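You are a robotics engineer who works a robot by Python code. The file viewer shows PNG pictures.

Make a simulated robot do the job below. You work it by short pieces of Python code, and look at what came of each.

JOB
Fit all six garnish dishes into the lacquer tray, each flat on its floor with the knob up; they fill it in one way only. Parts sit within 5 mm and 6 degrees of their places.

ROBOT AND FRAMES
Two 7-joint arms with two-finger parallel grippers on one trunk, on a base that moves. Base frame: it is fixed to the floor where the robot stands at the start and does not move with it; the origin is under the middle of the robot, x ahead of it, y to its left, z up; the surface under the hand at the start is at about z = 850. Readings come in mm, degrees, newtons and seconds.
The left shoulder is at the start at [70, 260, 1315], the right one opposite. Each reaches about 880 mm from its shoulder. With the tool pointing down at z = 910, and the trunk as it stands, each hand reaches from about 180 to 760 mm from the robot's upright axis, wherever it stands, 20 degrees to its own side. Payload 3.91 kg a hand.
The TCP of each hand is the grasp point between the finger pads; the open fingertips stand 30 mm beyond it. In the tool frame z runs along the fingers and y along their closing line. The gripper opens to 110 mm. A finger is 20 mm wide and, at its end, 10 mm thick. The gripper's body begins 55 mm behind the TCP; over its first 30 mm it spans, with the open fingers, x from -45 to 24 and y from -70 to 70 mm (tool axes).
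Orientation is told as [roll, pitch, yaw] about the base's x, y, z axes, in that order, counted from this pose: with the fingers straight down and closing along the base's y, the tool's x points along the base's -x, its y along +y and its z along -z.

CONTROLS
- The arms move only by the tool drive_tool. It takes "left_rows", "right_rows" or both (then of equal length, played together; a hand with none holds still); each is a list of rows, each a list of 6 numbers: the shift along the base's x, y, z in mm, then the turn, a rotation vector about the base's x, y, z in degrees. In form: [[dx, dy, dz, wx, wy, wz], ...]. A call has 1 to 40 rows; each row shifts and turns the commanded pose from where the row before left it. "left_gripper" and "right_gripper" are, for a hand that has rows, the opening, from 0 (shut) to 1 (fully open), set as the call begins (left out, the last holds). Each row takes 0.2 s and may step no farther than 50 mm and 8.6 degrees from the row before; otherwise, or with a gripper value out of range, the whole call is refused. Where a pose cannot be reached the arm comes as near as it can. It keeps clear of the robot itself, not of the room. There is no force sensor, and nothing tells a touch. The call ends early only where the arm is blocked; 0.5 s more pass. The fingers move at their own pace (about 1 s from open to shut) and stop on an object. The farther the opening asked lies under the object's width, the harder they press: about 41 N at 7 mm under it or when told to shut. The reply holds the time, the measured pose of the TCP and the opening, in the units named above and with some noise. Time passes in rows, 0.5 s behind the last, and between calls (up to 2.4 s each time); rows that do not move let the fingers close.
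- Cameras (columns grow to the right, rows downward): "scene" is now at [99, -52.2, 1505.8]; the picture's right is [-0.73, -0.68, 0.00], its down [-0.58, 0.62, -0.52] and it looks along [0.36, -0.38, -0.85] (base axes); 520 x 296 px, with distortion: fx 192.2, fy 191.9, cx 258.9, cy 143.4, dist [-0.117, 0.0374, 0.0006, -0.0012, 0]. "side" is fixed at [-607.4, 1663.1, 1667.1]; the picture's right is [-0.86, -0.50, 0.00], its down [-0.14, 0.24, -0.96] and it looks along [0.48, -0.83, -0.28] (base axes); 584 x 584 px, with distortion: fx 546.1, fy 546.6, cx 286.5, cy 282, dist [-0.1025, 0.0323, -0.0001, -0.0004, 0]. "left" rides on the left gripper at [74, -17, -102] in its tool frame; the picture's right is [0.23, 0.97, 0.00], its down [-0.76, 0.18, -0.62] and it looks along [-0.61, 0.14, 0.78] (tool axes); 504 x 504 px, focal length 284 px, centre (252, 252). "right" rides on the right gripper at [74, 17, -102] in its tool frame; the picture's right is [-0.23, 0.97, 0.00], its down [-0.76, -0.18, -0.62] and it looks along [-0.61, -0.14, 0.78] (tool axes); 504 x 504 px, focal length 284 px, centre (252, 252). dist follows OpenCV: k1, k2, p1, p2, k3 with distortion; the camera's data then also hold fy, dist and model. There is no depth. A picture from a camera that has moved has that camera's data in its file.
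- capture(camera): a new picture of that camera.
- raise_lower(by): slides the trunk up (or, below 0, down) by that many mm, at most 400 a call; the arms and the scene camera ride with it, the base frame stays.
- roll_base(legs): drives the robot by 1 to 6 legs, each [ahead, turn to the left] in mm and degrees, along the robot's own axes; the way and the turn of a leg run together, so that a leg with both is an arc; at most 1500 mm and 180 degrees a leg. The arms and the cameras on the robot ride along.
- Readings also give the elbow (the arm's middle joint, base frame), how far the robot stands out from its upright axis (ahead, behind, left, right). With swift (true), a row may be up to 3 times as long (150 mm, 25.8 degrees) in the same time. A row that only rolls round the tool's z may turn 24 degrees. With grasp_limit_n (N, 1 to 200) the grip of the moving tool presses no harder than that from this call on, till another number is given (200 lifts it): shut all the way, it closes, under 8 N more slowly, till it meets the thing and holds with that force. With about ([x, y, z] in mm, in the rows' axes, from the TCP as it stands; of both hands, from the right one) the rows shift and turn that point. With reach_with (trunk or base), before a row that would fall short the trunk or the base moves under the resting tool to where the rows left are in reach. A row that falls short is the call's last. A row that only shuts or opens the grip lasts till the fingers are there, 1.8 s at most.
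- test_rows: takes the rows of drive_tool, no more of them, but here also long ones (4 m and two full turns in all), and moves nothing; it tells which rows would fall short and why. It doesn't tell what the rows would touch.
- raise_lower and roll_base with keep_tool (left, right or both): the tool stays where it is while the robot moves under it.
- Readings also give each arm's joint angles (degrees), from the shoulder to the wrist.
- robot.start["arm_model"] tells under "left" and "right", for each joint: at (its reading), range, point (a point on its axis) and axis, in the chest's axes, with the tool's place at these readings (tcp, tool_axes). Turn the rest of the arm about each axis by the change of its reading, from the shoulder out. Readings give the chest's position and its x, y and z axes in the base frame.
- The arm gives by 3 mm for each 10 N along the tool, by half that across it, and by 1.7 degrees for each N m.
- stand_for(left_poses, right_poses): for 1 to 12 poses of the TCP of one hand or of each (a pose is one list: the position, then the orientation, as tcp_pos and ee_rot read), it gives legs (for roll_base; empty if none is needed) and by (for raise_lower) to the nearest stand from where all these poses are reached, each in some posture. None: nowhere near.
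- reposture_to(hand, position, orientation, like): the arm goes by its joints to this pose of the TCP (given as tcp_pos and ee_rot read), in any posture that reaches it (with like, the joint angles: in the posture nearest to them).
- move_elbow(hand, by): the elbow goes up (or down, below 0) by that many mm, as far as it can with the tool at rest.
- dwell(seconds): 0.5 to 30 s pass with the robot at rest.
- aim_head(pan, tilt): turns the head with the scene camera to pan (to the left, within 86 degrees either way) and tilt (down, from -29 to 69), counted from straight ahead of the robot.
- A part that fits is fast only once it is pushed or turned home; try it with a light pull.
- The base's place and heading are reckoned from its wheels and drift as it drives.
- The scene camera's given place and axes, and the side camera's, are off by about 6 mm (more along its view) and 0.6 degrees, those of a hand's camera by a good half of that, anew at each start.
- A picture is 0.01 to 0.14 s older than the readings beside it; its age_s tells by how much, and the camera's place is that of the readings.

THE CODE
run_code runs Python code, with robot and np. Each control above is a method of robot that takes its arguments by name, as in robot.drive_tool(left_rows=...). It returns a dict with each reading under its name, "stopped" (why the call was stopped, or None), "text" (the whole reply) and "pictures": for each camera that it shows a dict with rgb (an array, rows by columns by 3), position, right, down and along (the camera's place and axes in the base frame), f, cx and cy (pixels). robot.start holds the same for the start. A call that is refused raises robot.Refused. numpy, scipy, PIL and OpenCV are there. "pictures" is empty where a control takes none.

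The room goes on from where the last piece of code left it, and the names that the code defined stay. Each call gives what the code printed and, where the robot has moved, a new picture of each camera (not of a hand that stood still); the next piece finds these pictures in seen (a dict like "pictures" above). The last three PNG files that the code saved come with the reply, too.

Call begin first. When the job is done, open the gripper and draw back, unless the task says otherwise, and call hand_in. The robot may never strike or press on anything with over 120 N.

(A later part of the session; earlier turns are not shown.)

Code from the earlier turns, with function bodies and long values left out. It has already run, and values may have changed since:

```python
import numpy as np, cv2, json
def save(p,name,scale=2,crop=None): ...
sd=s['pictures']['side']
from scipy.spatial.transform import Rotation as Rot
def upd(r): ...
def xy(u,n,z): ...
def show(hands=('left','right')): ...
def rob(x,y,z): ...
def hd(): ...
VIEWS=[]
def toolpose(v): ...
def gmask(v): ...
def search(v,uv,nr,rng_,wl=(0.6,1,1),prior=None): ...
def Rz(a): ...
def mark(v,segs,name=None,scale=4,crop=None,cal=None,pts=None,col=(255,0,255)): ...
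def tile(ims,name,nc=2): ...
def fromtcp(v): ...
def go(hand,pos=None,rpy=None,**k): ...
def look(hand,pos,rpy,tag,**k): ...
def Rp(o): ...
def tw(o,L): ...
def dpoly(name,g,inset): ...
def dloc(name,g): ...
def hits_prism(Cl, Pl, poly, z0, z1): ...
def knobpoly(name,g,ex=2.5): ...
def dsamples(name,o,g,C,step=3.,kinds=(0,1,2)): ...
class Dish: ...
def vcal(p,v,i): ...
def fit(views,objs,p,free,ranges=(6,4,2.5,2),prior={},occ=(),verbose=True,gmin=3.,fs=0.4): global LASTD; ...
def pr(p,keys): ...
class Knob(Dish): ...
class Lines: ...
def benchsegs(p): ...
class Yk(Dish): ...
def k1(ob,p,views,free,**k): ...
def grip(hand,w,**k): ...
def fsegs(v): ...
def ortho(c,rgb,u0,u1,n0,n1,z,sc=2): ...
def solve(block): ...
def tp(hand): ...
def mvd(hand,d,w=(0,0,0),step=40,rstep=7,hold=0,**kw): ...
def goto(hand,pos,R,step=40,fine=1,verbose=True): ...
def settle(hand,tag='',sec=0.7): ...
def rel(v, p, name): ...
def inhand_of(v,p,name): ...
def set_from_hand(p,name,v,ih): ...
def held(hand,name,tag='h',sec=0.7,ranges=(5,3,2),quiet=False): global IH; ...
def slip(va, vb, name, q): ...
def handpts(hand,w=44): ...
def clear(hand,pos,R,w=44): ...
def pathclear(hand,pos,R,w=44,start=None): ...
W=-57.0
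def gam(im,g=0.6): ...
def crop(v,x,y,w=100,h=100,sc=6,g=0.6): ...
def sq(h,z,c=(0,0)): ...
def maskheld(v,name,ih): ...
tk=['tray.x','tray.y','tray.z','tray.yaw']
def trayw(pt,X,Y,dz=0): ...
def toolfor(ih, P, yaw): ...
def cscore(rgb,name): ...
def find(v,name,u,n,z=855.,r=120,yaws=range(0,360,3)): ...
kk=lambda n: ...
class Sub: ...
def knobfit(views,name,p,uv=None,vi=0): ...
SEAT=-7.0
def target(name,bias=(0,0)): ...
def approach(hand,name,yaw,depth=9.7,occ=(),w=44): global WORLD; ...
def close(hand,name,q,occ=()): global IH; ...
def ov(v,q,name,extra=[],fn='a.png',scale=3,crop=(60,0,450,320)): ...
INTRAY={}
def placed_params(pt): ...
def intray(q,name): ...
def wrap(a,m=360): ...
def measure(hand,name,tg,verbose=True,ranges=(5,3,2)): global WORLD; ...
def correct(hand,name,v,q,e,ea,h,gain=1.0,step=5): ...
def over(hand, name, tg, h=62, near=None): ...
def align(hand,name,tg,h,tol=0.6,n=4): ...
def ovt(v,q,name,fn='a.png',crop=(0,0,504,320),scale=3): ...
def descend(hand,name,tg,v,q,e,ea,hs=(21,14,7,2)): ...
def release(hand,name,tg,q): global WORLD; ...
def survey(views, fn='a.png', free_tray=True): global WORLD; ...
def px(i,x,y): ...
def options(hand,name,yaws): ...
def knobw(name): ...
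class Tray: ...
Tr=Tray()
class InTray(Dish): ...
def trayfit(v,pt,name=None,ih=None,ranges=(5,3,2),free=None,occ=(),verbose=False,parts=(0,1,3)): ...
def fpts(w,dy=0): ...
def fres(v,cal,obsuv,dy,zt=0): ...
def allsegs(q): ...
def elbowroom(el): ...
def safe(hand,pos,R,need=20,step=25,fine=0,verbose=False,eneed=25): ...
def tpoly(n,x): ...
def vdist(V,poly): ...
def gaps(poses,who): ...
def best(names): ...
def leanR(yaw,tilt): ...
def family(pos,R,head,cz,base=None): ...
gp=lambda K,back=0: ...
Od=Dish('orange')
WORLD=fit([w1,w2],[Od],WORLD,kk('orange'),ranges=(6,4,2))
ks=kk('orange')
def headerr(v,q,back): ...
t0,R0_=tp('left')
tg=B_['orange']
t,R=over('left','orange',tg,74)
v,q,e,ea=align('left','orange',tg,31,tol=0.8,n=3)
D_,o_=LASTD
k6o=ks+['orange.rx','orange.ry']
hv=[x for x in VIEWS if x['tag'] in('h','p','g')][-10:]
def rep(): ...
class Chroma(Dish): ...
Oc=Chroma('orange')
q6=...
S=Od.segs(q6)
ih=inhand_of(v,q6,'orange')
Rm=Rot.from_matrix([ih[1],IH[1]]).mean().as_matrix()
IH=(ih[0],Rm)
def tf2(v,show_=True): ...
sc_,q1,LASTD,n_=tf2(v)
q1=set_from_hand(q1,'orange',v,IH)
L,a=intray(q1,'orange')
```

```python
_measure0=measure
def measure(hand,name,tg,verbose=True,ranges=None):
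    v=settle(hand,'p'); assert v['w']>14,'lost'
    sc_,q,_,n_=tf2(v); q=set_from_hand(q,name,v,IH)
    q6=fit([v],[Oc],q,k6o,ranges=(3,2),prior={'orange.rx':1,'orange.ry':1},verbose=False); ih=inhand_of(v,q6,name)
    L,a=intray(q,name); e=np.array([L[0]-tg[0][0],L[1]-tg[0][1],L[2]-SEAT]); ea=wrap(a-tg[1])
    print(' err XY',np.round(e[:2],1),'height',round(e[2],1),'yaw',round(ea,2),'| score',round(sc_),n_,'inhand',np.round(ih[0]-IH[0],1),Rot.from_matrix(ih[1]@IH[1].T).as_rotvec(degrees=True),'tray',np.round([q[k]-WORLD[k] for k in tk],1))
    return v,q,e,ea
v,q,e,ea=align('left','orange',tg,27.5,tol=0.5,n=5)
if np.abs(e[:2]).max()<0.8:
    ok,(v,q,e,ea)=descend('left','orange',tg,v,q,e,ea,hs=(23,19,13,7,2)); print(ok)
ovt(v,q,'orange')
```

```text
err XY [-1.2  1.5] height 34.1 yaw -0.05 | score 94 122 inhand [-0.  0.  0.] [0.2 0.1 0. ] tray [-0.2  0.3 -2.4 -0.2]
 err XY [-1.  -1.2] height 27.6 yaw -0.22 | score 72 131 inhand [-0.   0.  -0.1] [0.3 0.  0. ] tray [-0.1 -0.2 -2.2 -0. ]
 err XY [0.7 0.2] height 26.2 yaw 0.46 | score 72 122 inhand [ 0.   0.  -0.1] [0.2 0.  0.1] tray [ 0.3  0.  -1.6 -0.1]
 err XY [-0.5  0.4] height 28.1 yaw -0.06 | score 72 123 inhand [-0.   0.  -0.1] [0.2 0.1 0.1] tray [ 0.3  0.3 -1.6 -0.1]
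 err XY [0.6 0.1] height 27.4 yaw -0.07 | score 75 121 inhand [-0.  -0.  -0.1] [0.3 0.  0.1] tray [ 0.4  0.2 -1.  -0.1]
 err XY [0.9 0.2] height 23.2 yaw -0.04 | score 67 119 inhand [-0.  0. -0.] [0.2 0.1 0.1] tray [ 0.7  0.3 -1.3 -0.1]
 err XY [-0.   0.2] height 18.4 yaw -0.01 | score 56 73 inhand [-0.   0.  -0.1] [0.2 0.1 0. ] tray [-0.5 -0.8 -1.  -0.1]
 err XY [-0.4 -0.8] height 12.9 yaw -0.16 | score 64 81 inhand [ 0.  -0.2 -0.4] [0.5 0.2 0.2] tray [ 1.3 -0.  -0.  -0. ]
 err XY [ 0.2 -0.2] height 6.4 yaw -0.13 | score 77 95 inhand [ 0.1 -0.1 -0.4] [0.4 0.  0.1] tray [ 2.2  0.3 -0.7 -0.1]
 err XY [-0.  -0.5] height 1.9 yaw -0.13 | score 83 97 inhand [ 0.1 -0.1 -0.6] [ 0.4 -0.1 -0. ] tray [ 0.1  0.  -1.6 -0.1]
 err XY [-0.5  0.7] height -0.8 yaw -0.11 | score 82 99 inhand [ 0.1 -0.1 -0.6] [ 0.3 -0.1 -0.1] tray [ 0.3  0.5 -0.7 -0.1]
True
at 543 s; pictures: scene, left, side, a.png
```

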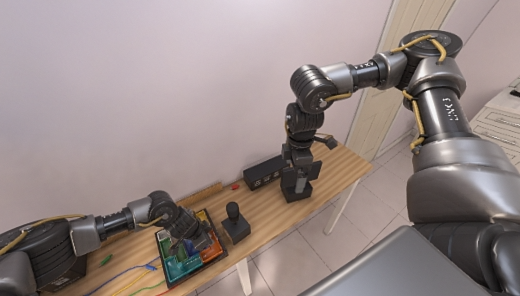

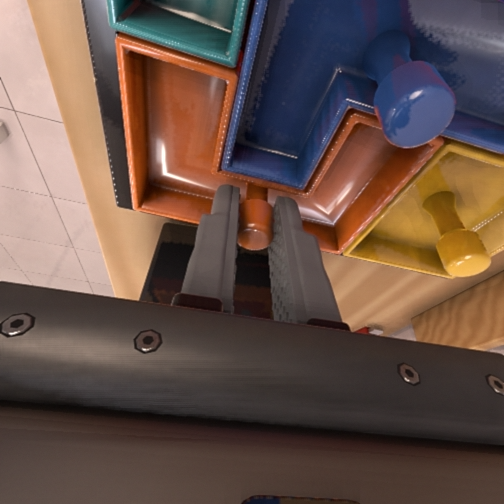

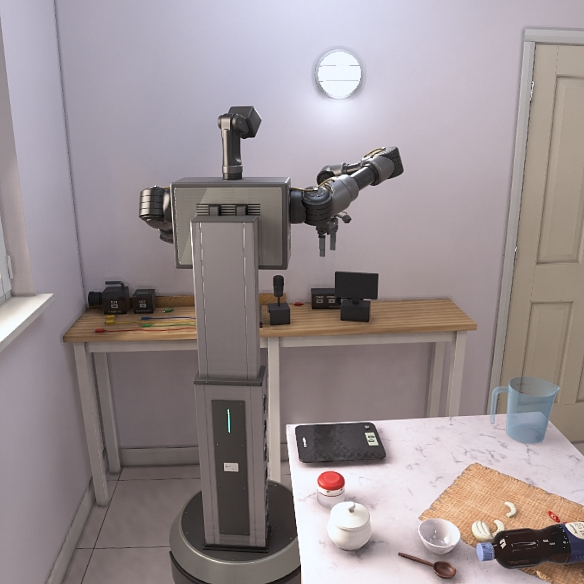

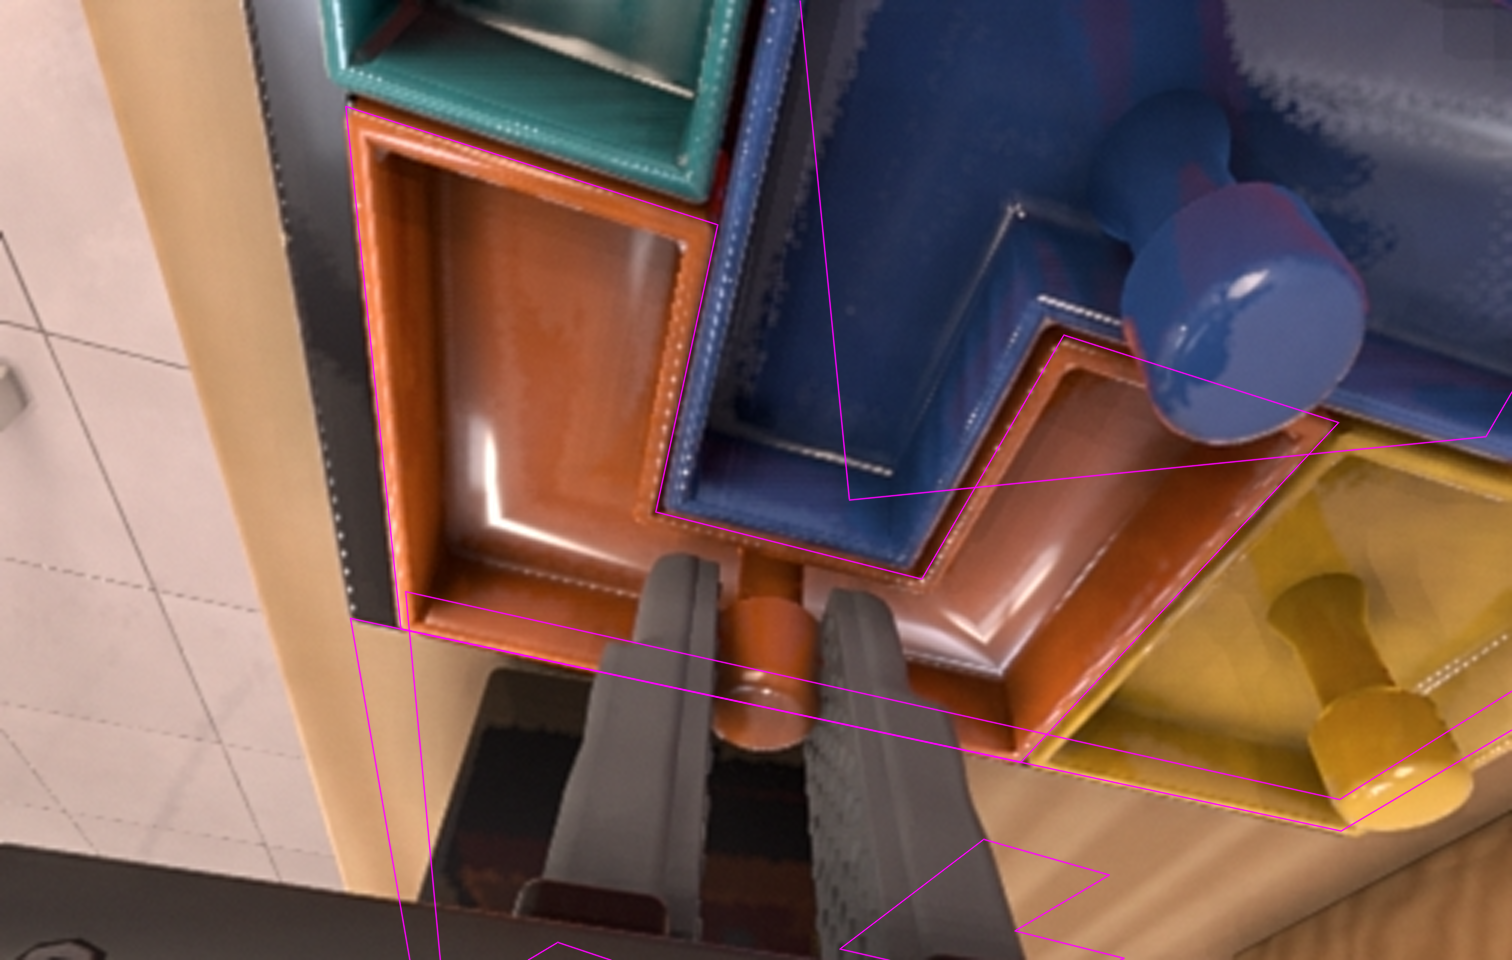

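```python
release('left','orange',tg,q)
FVs=[]
safe('left',xy(500,460,1030),leanR(W-100,8))
for (u,n,z,yaw) in [(520,470,1045,-110),(500,440,1060,-200),(490,500,1090,-290),(500,450,1070,-170),(500,490,1070,-40)]:
    safe('left',xy(u,n,z),[0,0,W+yaw],step=40); FVs.append(settle('left','s'))
qq=survey(FVs,fn=None)
# joint fit with free heights and tilts
q=dict(WORLD); q.update(placed_params(q)); Ds=[Dish(n) for n in INTRAY]
vk=['v%d.%d'%(i,k) for i in range(len(FVs)) for k in range(6)]; q.update({k:0. for k in vk}); q['tray.rx']=q['tray.ry']=0.
pri={k:(0.25 if int(k[-1])<3 else 0.05) for k in vk}
q=fit(FVs,[Tr]+[InTray(n) for n in INTRAY],q,tk+vk,ranges=(4,3,2),prior=pri,verbose=False); q.update(placed_params(q))
for D in Ds:
    k6_=kk(D.name)+[D.name+'.rx',D.name+'.ry']; q.update({k6_[4]:0.,k6_[5]:0.})
    q2=fit(FVs,[D],q,k6_,ranges=(2.5,2),occ=[d for d in Ds if d is not D]+[Tr],verbose=False); L,a=intray(q2,D.name); c,k=target(D.name)
    print(D.name,'off',np.round(L[:2]-c,1),'yaw',round(wrap(a-k,90),1),'height over seat',round(L[2]-SEAT,1),'tilt',round(q2[k6_[4]],1),round(q2[k6_[5]],1))
tile([cv2.resize(v['rgb'][:330],None,fx=1.9,fy=1.9,interpolation=cv2.INTER_CUBIC) for v in (FVs[0],FVs[1],FVs[2],FVs[4])],'a.png',2)
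```

```text
yellow off place [[-1.3, 0.2, 0.0, 0.1], [-0.5, 0.3, 0.0, 0.2], [-0.4, -0.3, -0.0, 0.1], [0.1, 0.3, 0.0, 0.1]]
white off place [[-1.7, 0.8, -0.0, 0.4], [-1.1, 0.7, 0.0, 0.9], [-1.2, 0.6, 0.0, 0.8]]
teal off place [[-1.3, -1.1, -0.0, 0.0], [0.1, -1.6, 0.0, 0.2], [0.3, 0.1, 0.0, -1.4], [-0.4, -1.6, 0.0, 0.2], [-0.2, -1.2, -0.0, -0.1]]
green off place [[-1.4, 0.1, -0.1, 0.2], [-0.3, -0.3, 0.0, 0.4], [-0.3, -0.2, 0.0, 0.5], [-0.5, -0.2, 0.0, 0.4], [-0.8, -0.1, -0.0, 0.4]]
blue off place [[-1.0, -0.7, 0.0, 0.1], [0.1, -0.9, 0.0, 0.5], [0.2, -0.8, 0.0, 0.4], [0.2, -1.0, 0.0, 0.2], [0.1, -0.7, 0.0, 0.3]]
orange off place [[-1.4, 0.1, 0.0, 0.5], [-0.6, 0.4, -0.0, 0.6], [-0.6, 0.4, 0.0, 1.0], [-0.5, 0.2, -0.0, 0.6], [-0.5, 0.2, -0.0, 0.5]]
yellow off [-0.5  0.1] yaw 0.1 height over seat 0.3 tilt 0.1 0.3
white off [-1.1  0.6] yaw 0.7 height over seat 0.2 tilt 0.3 -0.3
teal off [-0.2 -1.4] yaw 0.1 height over seat 0.0 tilt 0.0 0.4
green off [-0.9 -0.3] yaw 0.3 height over seat -0.6 tilt 1.4 0.7
blue off [ 0.1 -0.8] yaw 0.3 height over seat 0.2 tilt 0.1 -0.1
orange off [-0.5  0.3] yaw 0.6 height over seat 0.0 tilt 0.0 0.3
at 568 s; pictures: scene, left, side, a.png
```

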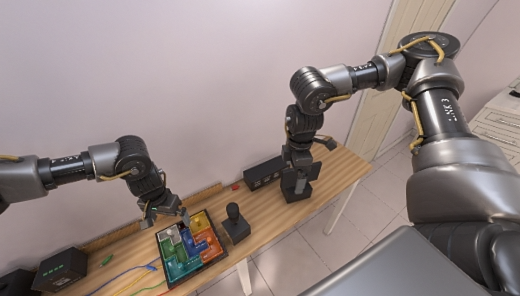

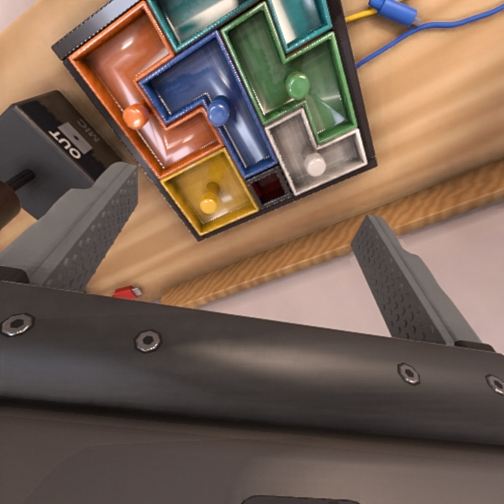

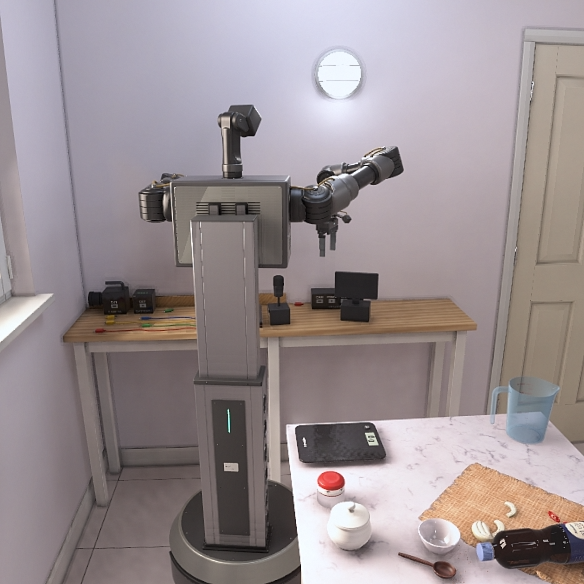

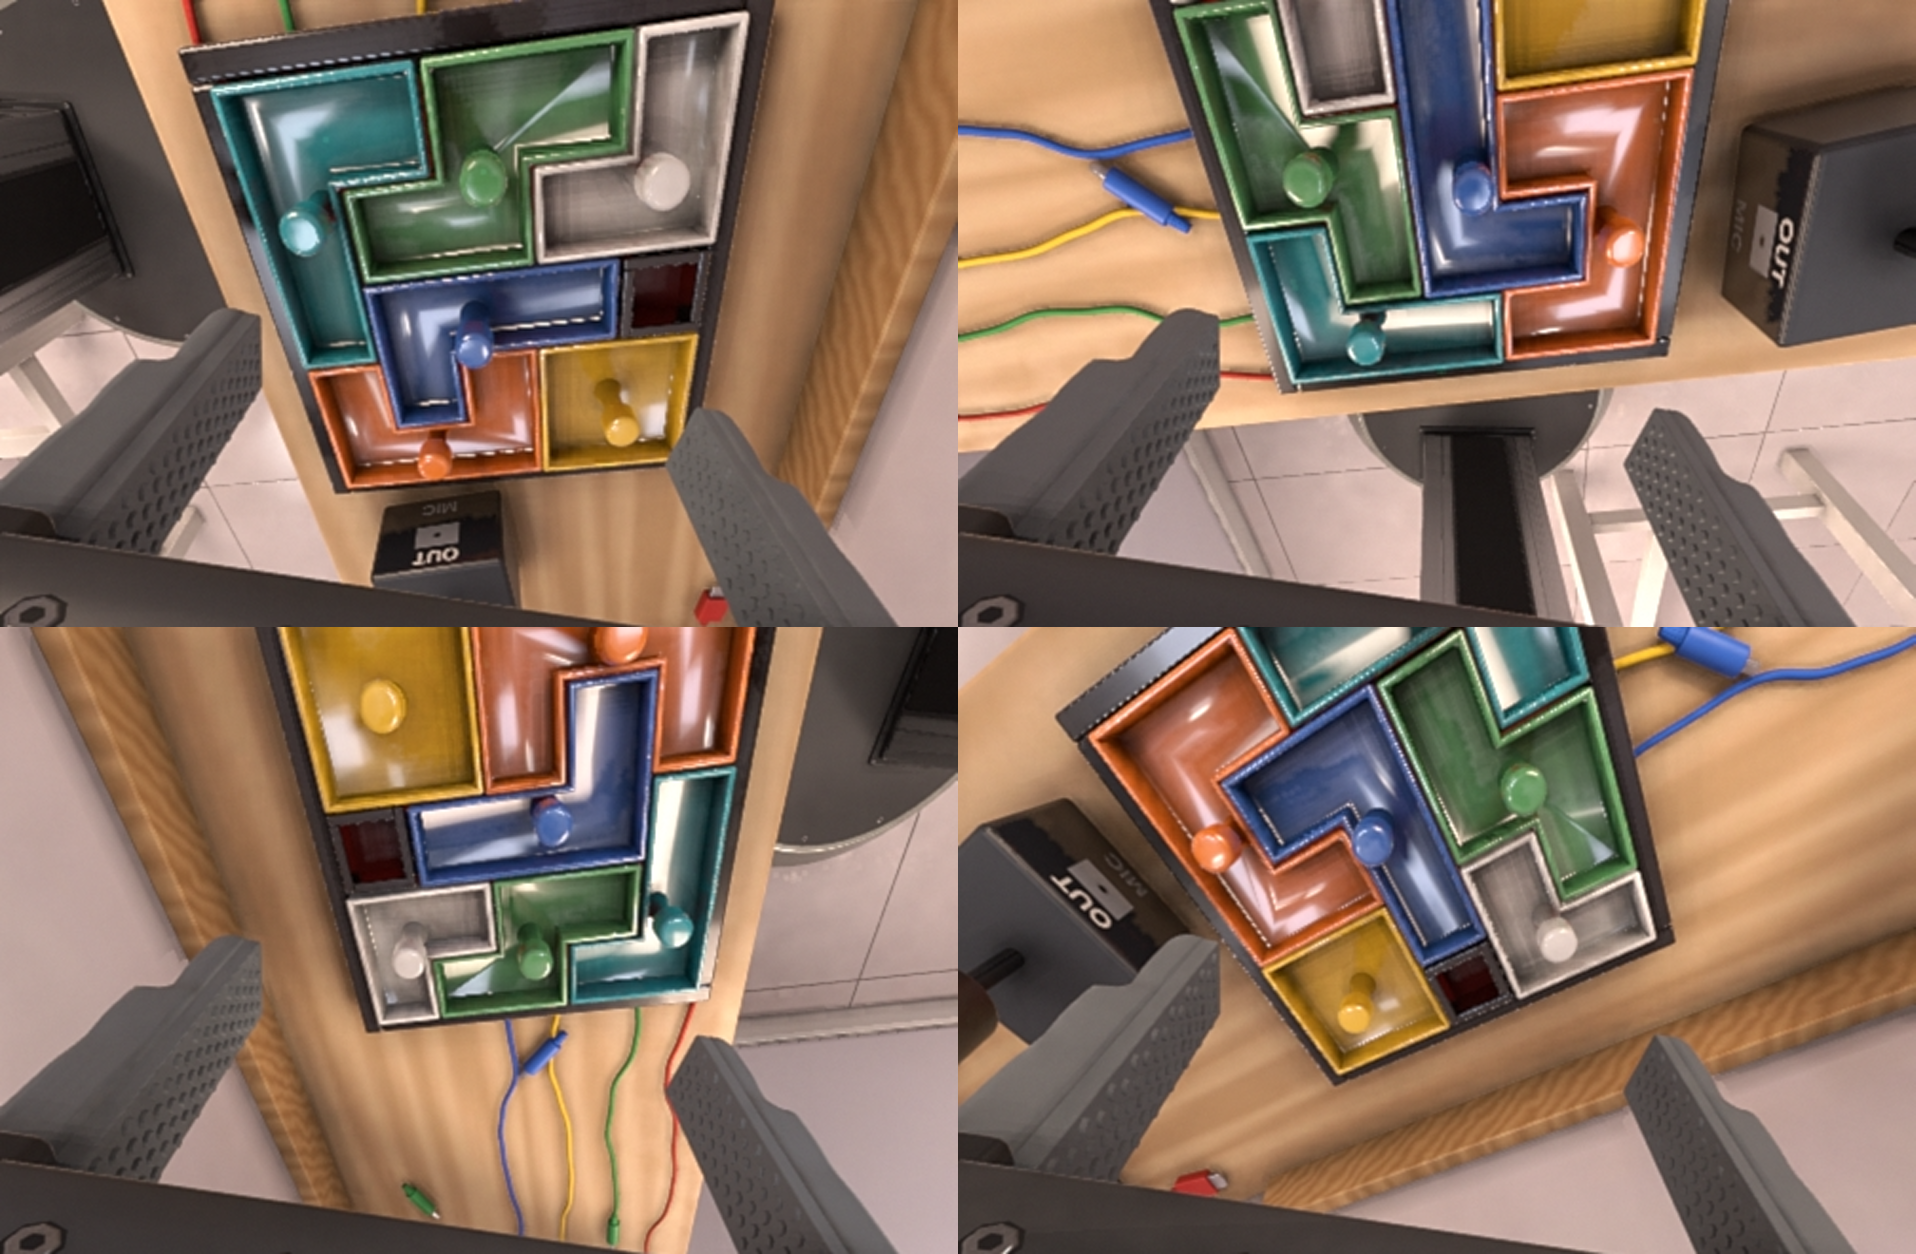

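```python
safe('left',xy(560,450,1150),[0,0,W-70],step=35); safe('left',rob(430,260,1200),[0,0,hd()-70],step=35)
upd(robot.dwell(seconds=2)); upd(robot.aim_head(pan=5,tilt=48)); hp=robot.capture(camera='scene')['pictures']['scene']; save(hp,'a.png',3); show()
sd2=robot.capture(camera='side')['pictures']['side']
tile([cv2.resize(np.ascontiguousarray(x['rgb'][250:584,40:584]),None,fx=1.7,fy=1.7,interpolation=cv2.INTER_CUBIC) for x in (sd,sd2)],'b.png',2)
```

```text
t 573.9 base [384.2, 307.4, -65.2] un [490.6 -37.4] out [500.0, 284.0, 553.0, 587.0] chest z 1403.5 stopped None
left tcp [798.7, 28.0, 1199.4] un [ 675.6  427.  1199.4] rot [0.0, 0.3, -135.5] w 110.0 q [115.7, 39.3, -113.3, 128.4, -73.0, 11.5, 106.6] 
    elbow un [ 901.   393.5 1526. ] wrist un [ 675.4  411.5 1466.2]
right tcp [288.9, -209.1, 1189.7] un [ 120.8  335.5 1189.7] rot [0.3, -0.3, 5.2] w 109.6 q [116.1, 45.4, -116.4, 127.0, -73.2, 10.3, 98.4] 
    elbow un [ -68.8  205.2 1514.4] wrist un [ 123.5  322.9 1457. ]
at 574 s; pictures: scene, left, side, a.png, b.png
```

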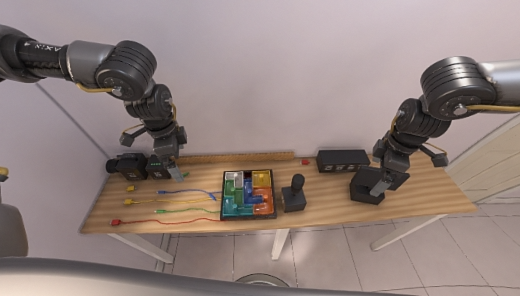

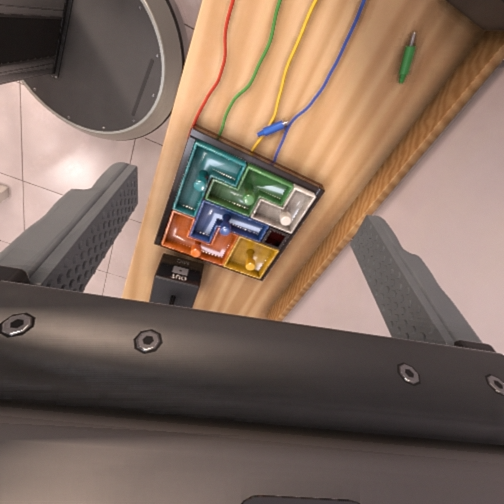

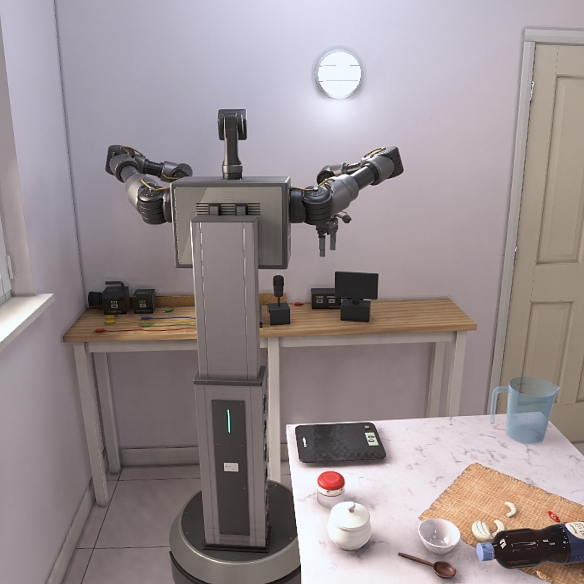

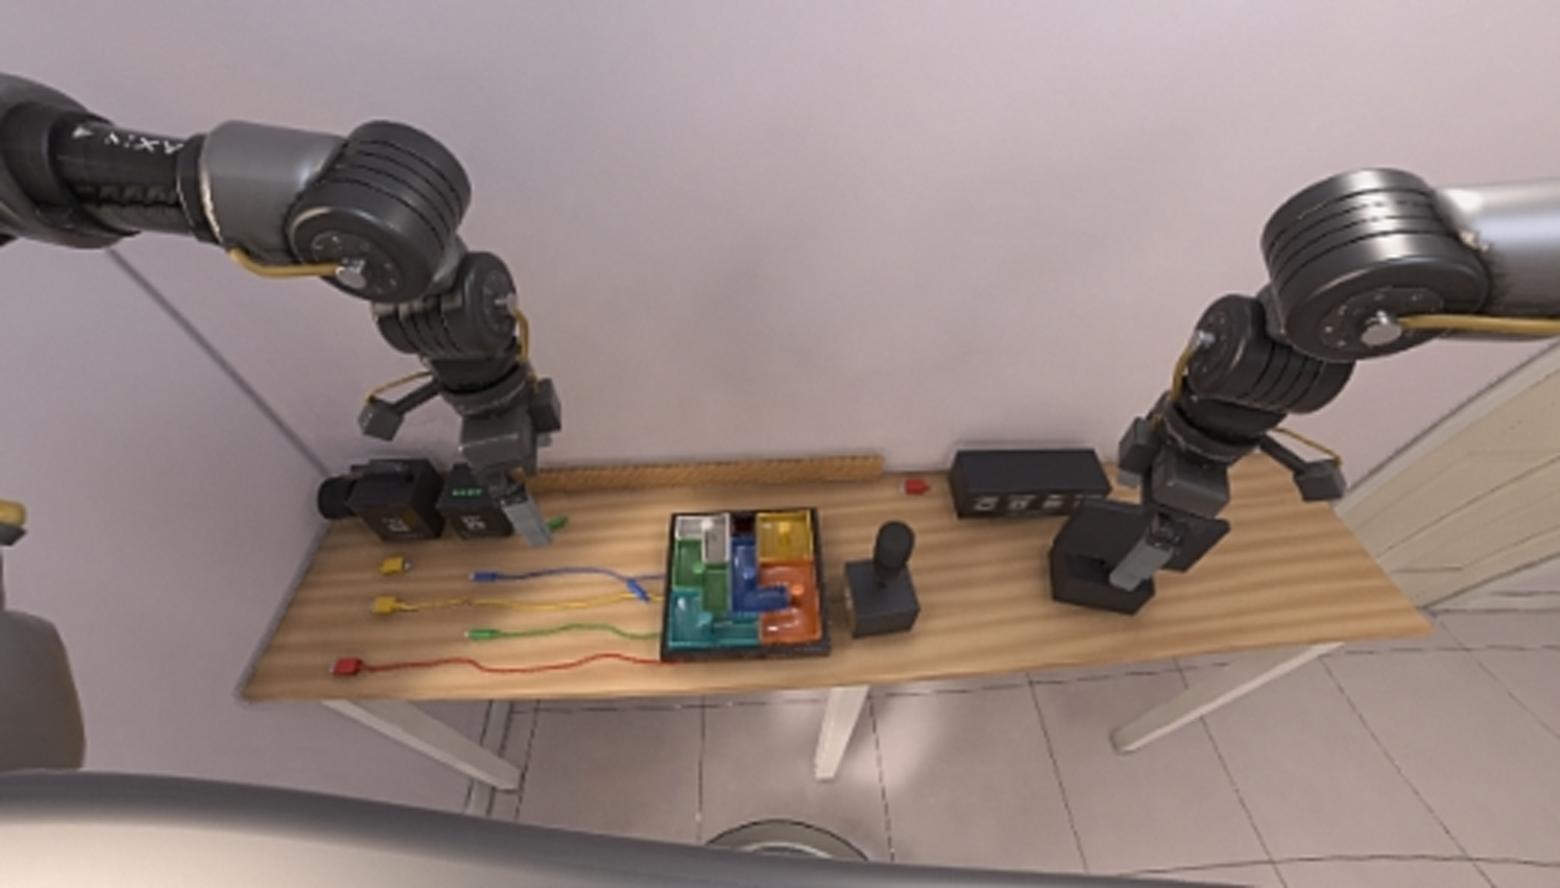

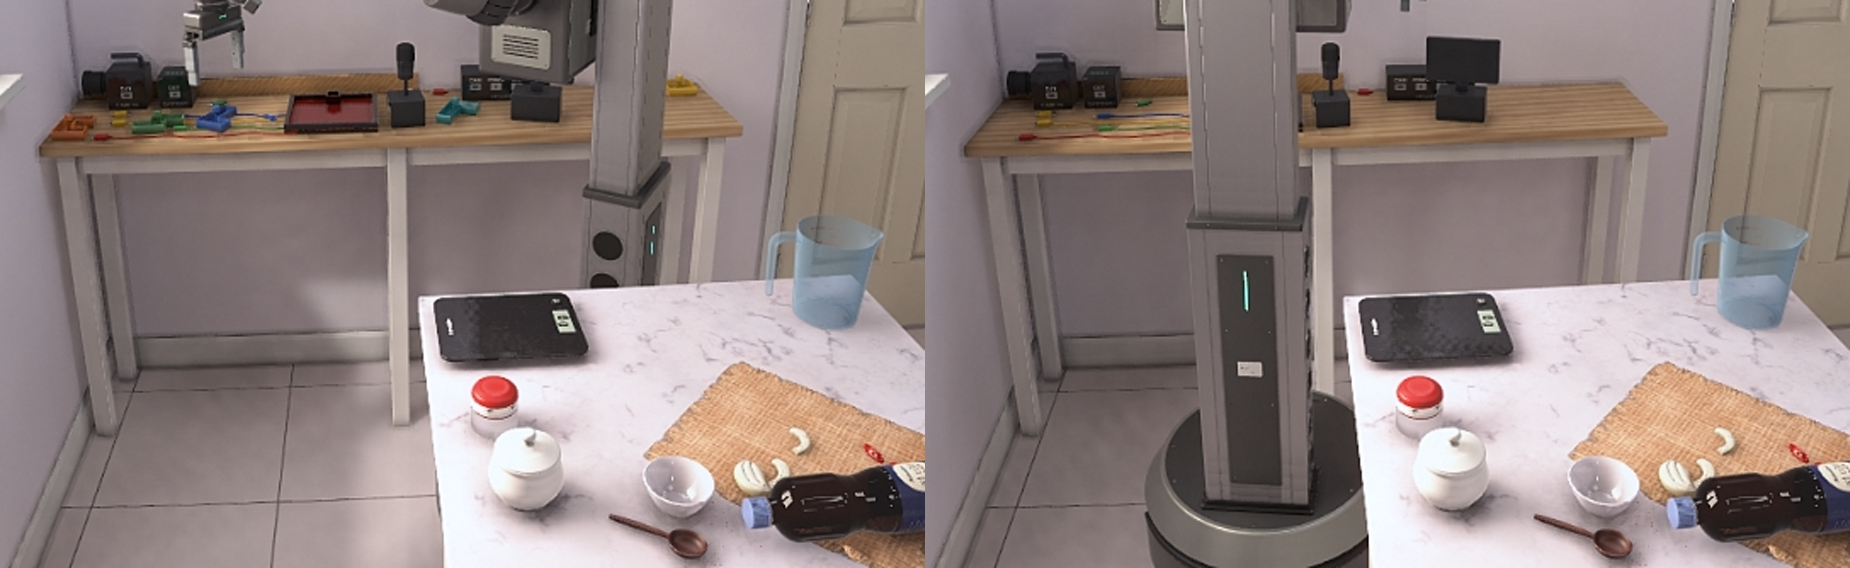

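Request:
hand_in()

```text
Handed in.
```

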